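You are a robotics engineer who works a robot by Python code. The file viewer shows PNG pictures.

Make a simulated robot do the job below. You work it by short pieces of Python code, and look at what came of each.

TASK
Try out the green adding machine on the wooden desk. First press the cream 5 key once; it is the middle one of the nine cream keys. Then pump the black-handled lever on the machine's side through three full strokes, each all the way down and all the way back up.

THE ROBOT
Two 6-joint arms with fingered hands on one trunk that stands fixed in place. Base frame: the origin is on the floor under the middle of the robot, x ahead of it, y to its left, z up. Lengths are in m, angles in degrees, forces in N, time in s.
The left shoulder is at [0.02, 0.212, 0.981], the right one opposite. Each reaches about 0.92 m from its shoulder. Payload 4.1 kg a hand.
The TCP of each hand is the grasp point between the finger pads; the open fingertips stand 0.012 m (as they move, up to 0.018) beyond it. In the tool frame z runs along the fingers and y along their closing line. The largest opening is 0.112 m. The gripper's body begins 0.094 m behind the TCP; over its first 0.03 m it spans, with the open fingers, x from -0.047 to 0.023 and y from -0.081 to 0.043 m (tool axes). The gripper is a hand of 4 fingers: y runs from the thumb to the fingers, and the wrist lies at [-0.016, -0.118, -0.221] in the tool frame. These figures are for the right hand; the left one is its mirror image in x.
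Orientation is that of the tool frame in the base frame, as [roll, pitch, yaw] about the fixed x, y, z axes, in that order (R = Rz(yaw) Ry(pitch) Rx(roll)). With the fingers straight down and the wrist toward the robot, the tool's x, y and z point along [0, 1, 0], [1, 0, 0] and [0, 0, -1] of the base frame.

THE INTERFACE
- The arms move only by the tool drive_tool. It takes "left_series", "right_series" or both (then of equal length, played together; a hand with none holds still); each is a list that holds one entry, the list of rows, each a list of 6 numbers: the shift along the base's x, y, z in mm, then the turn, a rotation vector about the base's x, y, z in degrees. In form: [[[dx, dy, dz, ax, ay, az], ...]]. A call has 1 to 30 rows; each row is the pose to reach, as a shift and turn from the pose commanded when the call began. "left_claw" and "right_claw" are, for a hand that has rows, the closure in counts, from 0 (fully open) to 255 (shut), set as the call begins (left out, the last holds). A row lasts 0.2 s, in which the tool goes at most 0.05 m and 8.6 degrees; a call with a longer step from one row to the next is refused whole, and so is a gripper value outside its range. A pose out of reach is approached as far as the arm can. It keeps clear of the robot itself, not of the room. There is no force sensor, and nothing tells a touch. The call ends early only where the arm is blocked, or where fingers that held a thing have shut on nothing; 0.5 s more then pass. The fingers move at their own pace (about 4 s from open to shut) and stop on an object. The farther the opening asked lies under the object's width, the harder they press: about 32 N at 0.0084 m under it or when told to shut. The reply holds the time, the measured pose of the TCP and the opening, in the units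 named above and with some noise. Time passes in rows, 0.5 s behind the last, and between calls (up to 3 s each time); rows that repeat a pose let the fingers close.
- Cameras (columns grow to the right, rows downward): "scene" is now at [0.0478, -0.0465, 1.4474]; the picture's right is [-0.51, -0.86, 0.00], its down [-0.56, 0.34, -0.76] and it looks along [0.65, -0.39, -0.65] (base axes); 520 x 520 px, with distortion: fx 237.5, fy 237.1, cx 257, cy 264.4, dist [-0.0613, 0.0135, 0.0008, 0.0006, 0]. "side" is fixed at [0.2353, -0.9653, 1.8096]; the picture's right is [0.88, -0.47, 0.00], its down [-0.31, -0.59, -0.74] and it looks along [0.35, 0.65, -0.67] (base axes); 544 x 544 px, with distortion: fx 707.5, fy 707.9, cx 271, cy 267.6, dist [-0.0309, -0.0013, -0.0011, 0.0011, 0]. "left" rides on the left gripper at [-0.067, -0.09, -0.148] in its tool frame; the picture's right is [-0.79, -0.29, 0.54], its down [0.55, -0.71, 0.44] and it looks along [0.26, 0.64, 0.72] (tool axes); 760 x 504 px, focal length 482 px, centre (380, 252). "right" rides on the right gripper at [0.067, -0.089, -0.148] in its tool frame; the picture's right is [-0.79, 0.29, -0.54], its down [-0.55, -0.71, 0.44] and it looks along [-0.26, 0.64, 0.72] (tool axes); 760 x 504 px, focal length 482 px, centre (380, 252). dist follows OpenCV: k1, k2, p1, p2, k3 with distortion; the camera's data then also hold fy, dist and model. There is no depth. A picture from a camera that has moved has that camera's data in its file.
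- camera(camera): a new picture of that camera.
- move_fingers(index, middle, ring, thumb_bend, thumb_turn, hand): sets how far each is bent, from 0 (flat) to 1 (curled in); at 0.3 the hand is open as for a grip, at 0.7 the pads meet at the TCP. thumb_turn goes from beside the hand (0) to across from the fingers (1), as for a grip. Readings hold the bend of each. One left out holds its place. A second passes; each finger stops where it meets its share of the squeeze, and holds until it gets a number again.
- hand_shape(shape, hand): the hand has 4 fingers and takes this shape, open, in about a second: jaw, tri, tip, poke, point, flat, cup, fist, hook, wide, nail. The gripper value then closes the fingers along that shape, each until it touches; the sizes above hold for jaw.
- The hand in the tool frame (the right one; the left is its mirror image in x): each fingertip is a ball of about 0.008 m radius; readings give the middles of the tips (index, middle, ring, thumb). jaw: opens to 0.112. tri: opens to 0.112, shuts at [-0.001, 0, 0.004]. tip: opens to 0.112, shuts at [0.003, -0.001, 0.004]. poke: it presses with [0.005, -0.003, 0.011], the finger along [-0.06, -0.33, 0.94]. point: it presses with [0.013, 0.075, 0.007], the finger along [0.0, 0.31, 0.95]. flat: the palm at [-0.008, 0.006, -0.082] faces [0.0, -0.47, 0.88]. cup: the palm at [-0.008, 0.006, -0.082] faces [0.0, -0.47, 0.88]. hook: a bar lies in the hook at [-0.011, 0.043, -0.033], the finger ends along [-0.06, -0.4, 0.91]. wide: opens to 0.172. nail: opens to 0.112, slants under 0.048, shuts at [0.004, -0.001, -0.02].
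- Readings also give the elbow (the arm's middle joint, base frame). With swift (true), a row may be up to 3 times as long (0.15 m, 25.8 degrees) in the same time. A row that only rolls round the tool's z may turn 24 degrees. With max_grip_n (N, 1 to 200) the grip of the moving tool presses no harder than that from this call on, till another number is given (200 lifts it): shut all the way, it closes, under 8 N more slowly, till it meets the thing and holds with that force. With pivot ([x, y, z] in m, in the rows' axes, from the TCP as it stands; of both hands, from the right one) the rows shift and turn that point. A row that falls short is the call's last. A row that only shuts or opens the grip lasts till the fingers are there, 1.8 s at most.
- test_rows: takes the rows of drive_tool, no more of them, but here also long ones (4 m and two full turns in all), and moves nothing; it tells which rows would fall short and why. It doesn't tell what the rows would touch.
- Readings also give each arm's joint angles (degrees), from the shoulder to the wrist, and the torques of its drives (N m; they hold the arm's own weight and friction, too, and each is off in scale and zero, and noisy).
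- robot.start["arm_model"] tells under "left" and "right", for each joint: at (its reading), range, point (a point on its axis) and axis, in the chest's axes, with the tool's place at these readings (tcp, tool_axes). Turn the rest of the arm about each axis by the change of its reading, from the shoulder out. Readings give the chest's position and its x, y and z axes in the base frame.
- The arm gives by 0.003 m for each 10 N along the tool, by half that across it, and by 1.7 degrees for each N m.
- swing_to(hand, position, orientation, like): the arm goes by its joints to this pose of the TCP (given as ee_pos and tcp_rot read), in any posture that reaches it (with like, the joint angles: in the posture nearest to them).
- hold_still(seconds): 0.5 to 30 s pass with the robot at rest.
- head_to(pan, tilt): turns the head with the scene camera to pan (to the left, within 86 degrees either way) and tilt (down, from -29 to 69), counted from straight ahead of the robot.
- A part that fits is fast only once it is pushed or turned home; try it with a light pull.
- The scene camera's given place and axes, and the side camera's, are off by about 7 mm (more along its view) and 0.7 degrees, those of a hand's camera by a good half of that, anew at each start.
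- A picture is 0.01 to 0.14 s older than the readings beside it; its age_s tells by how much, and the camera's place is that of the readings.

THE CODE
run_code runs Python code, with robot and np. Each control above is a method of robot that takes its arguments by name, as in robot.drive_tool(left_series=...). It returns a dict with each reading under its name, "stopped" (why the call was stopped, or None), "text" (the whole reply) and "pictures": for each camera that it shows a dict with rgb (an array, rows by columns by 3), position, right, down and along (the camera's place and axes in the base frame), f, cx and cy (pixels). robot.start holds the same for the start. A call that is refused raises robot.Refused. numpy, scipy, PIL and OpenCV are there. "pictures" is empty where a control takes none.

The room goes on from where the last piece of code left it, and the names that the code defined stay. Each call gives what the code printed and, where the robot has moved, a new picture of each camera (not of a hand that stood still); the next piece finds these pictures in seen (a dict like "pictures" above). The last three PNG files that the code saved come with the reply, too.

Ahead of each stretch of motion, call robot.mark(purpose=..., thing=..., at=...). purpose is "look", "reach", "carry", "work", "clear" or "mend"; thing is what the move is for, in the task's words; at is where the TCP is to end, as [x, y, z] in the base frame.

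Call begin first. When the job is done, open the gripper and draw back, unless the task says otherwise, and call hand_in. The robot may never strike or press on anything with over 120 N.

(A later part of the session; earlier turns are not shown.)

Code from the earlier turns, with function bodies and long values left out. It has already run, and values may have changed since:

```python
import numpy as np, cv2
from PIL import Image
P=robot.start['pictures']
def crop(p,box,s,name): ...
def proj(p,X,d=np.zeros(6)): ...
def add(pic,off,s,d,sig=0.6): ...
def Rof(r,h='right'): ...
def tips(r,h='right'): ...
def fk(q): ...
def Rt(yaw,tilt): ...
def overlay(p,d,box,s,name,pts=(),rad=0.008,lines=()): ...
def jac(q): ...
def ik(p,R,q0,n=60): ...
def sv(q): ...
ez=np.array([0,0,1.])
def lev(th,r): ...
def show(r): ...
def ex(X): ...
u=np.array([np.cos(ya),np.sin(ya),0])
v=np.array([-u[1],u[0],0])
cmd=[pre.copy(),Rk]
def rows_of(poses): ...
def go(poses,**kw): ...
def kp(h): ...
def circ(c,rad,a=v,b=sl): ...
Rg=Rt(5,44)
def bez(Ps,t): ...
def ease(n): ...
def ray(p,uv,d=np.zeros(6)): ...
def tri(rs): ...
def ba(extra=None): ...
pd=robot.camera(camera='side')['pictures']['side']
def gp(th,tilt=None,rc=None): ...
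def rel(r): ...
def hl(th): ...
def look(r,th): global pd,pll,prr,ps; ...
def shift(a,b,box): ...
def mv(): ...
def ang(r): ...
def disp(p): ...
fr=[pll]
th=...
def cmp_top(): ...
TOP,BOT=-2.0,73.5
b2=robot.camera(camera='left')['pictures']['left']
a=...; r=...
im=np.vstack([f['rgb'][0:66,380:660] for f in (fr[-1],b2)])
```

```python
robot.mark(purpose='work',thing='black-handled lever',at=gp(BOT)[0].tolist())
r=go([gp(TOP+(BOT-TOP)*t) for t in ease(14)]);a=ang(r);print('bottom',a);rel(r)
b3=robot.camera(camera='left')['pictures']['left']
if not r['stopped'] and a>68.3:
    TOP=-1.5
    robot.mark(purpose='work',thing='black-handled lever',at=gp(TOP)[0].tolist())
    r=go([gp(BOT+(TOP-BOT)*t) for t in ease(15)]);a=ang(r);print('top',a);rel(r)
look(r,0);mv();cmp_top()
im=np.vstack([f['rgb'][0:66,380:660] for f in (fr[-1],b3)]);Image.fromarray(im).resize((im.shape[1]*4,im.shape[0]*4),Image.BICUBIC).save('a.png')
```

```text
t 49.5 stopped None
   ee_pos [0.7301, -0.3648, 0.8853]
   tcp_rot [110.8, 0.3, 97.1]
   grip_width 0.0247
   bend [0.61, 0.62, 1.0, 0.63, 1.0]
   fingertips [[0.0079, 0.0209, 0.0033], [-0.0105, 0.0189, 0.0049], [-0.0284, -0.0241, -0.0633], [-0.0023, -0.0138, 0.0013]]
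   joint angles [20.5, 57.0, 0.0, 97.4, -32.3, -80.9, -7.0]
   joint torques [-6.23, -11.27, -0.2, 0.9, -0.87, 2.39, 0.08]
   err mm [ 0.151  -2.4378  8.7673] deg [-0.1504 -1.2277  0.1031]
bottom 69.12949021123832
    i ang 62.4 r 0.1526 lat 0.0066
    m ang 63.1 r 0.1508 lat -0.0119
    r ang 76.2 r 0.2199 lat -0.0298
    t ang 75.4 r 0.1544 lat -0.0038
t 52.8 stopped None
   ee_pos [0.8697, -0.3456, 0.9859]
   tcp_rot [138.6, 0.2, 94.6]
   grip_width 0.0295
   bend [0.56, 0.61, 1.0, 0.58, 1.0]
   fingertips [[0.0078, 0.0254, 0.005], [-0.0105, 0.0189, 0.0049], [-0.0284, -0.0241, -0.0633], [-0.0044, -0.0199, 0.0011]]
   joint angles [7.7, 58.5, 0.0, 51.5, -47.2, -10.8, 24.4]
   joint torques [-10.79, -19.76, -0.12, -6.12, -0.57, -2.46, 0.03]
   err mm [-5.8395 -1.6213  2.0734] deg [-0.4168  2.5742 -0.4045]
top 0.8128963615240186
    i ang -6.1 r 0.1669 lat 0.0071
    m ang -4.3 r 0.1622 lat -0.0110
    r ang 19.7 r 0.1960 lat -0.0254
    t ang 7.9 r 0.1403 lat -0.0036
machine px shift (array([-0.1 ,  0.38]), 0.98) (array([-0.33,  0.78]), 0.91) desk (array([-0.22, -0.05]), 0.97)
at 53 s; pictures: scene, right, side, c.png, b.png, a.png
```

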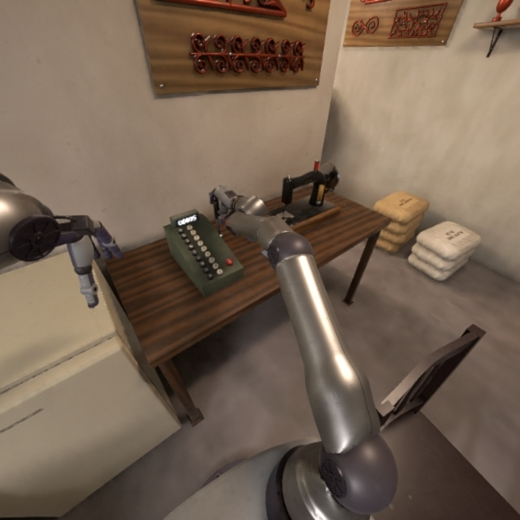

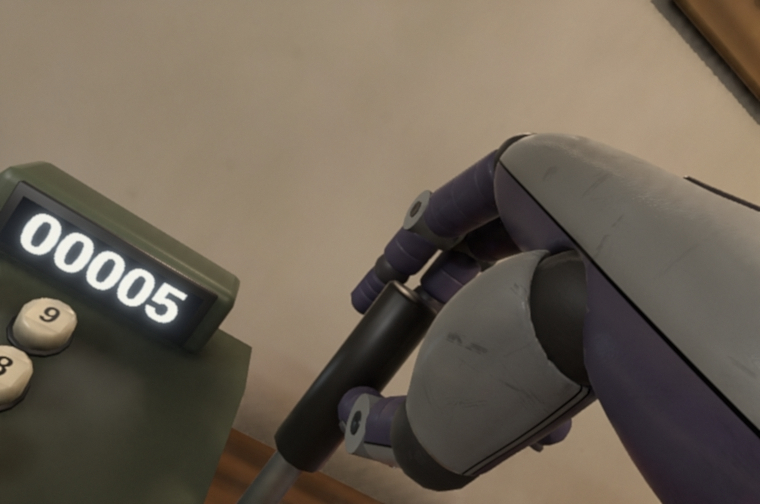

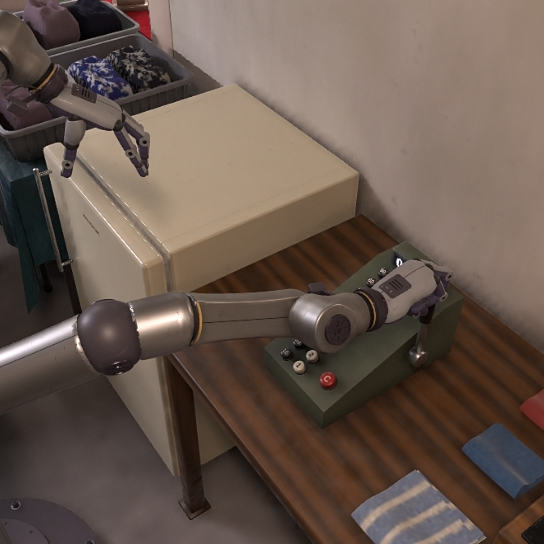

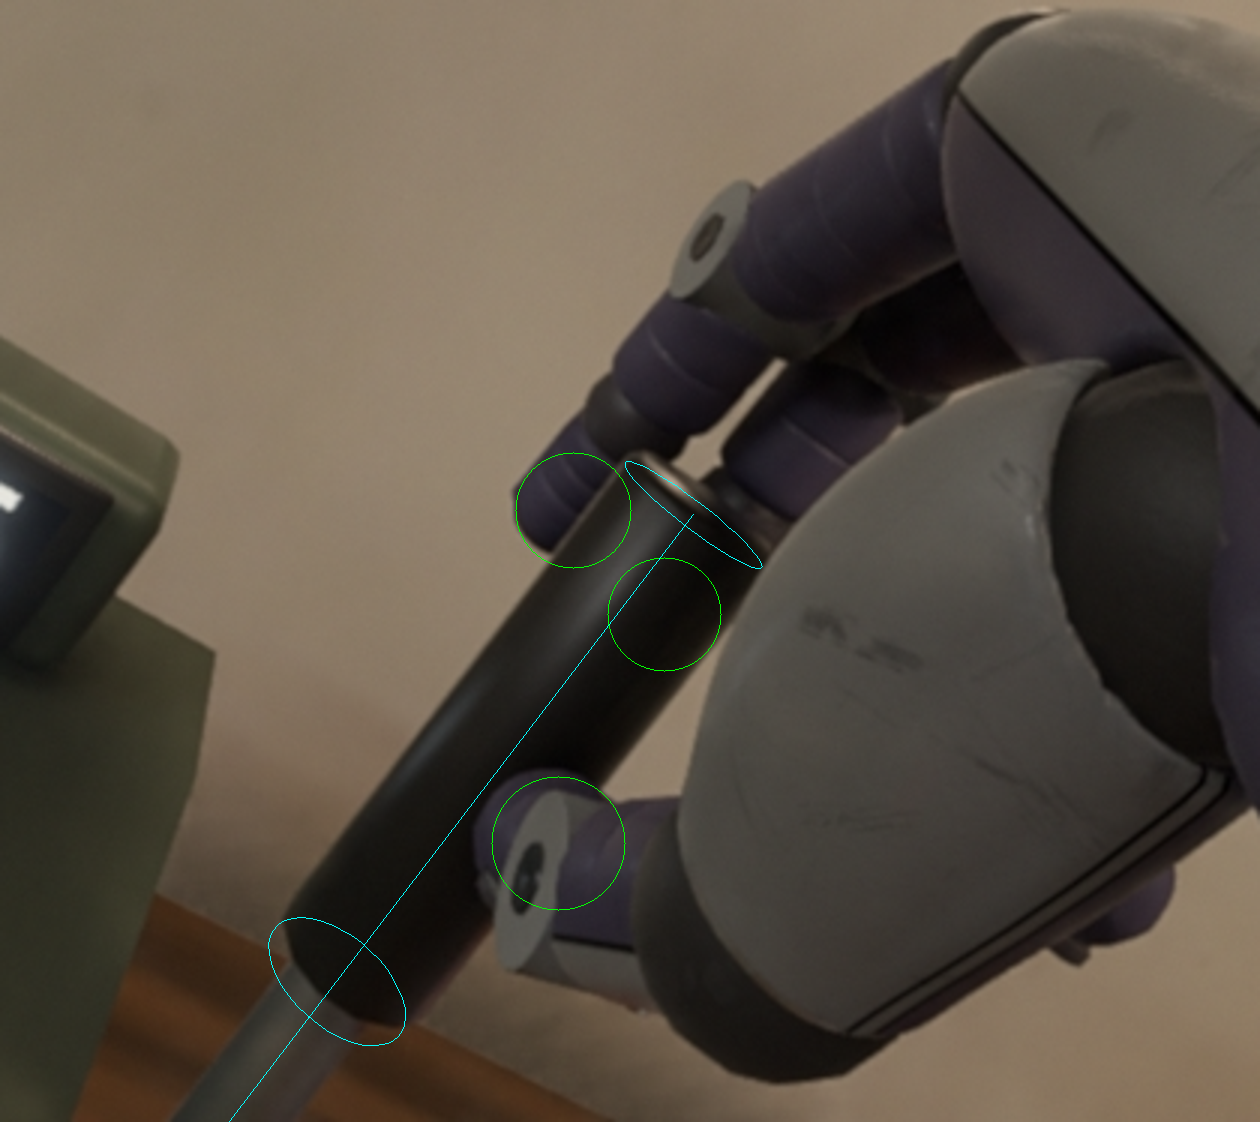

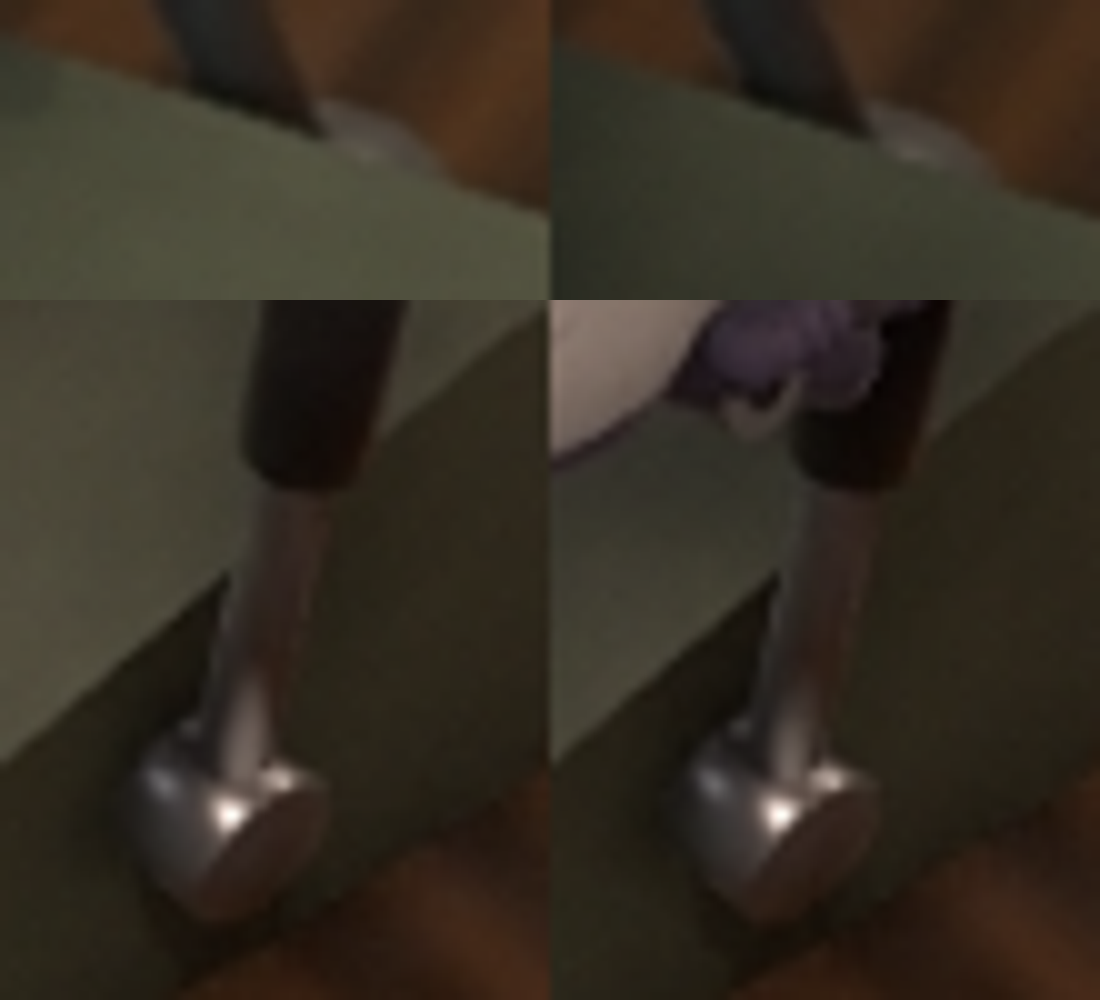

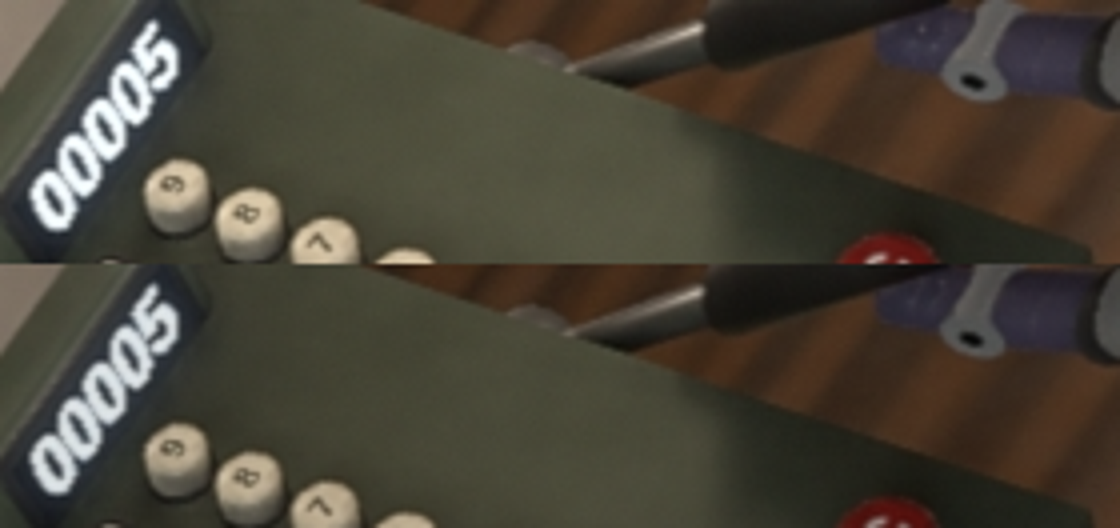

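```python
end=gp(0)[0]-0.14*u+0.10*ez-0.04*v
robot.mark(purpose='clear',thing='black-handled lever',at=end.tolist())
r=go([(cmd[0].copy(),cmd[1])],right_claw=0)
if r['right_grip_width']>0.065:
    p0=cmd[0].copy()
    r=go([(bez([p0,p0-0.10*Rg.apply([0,0,1]),end],t),Rt(5,44+4*t)) for t in ease(9)])
look(r,0);mv()
im=np.hstack([f['rgb'][225:440,250:480] for f in (P['side'],pd)]);Image.fromarray(im).resize((im.shape[1]*3,im.shape[0]*3),Image.BICUBIC).save('a.png')
```

```text
t 55.0 stopped None
   ee_pos [0.8763, -0.3437, 0.9832]
   tcp_rot [135.8, -0.1, 95.1]
   grip_width 0.1053
   bend [0.3, 0.3, 0.94, 0.35, 0.97]
   fingertips [[0.0121, 0.0637, 0.0039], [-0.0112, 0.0639, 0.004], [-0.027, -0.0224, -0.0448], [-0.0001, -0.0645, 0.002]]
   joint angles [8.0, 59.9, 0.0, 50.4, -44.2, -13.9, 21.4]
   joint torques [-9.41, -25.38, -0.16, -6.99, -0.83, -1.47, 0.09]
   err mm [ 0.7605  0.2787 -0.6266] deg [ 0.1172 -0.1904  0.0998]
t 57.3 stopped None
   ee_pos [0.7371, -0.4019, 1.0832]
   tcp_rot [131.9, -0.2, 95.0]
   grip_width 0.1053
   bend [0.3, 0.3, 0.94, 0.35, 0.97]
   fingertips [[0.0121, 0.0637, 0.0039], [-0.0112, 0.0639, 0.004], [-0.027, -0.0224, -0.0448], [-0.0001, -0.0645, 0.002]]
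   joint angles [12.6, 30.1, 0.0, 88.9, -36.2, -27.1, 11.4]
   joint torques [-6.56, -19.07, -0.2, -6.48, -0.82, -1.61, 0.14]
   err mm [-0.6729 -0.3007 -0.6774] deg [ 0.208  -0.0822 -0.0002]
machine px shift (array([-0.1,  0.1]), 0.99) (array([-0.08,  0.27]), 0.96) desk (array([-0.21,  0.  ]), 0.98)
at 59 s; pictures: scene, right, side, b.png, c.png, a.png
```

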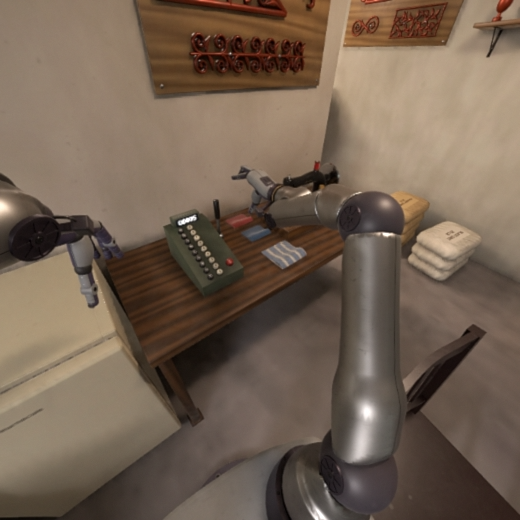

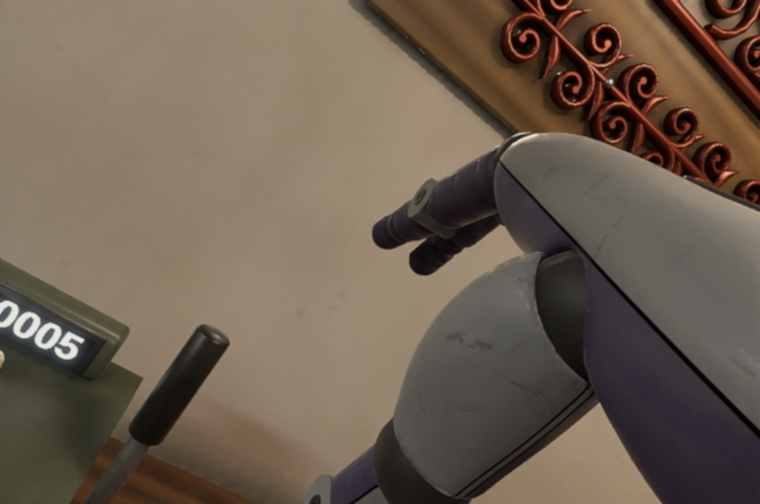

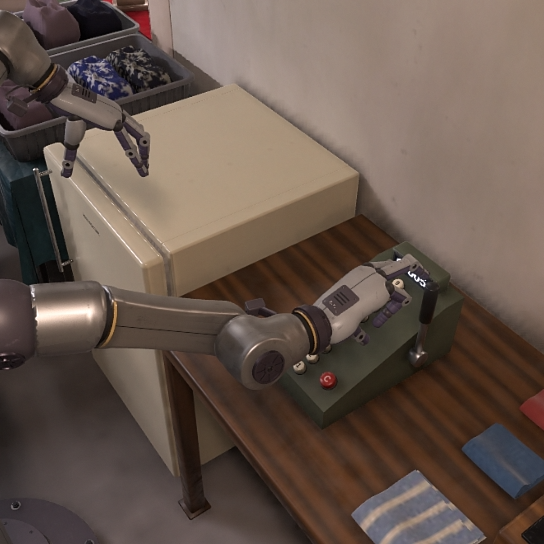

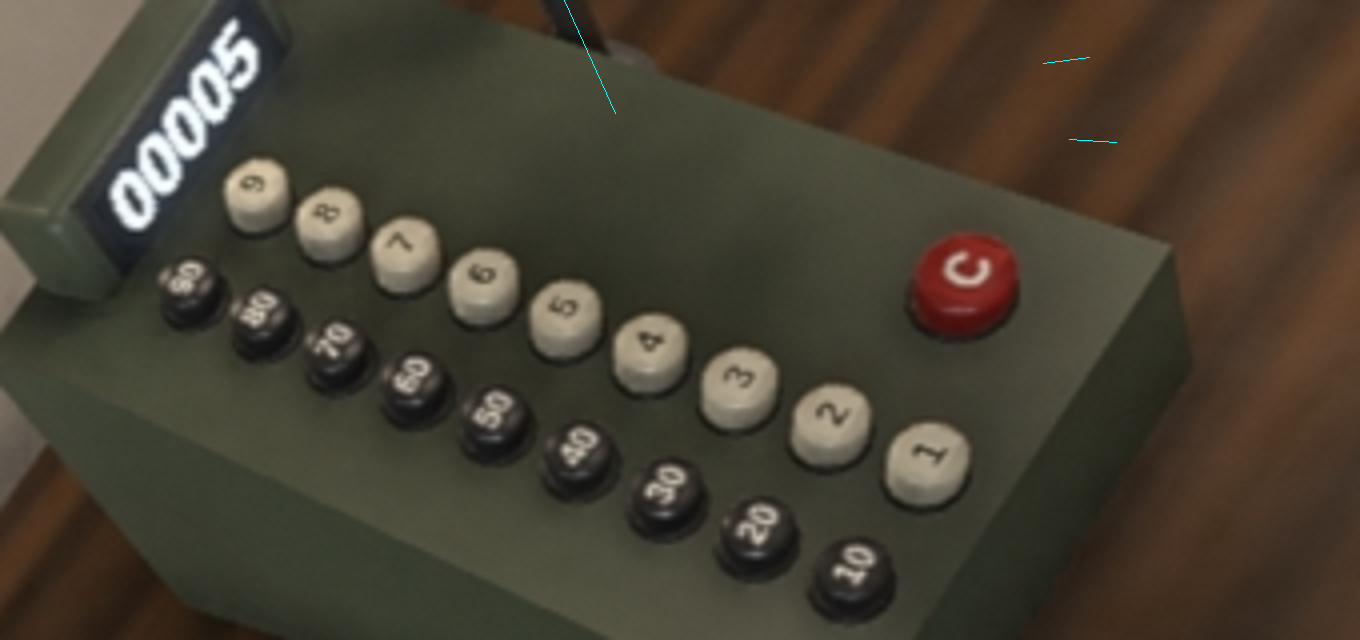

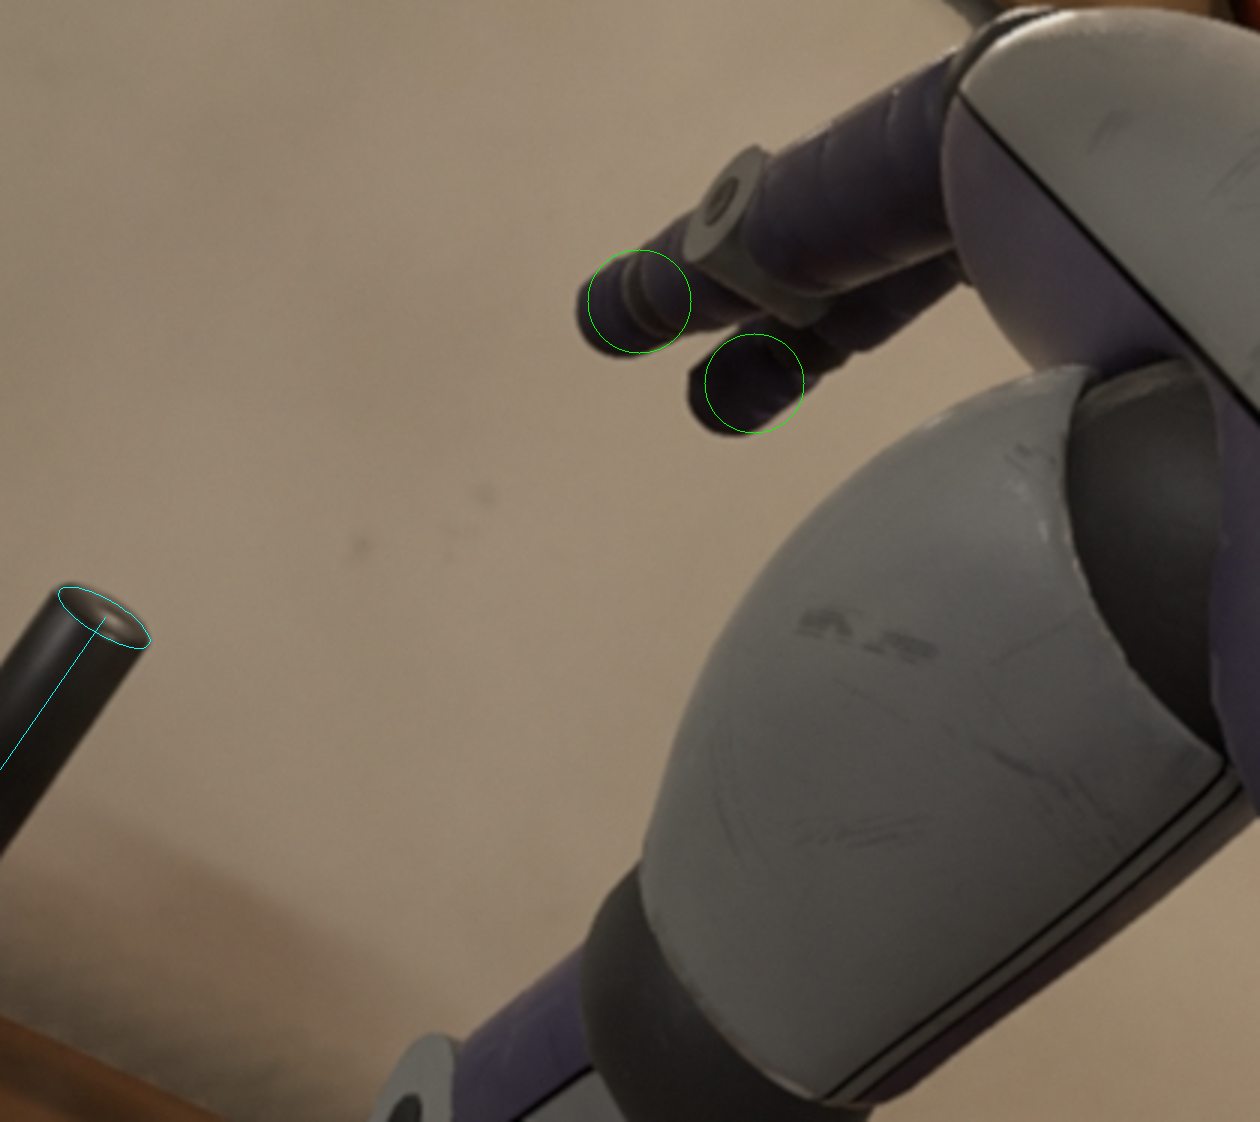

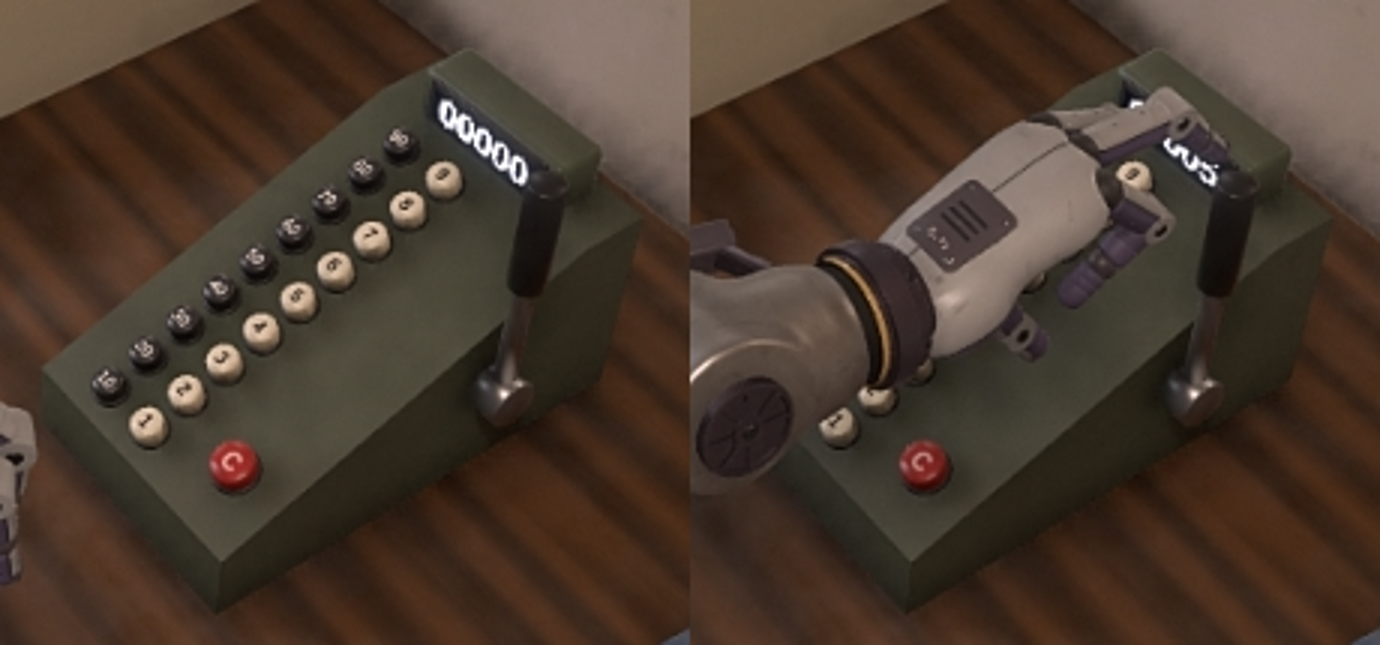

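Request:
hand_in()

```text
Handed in.
```

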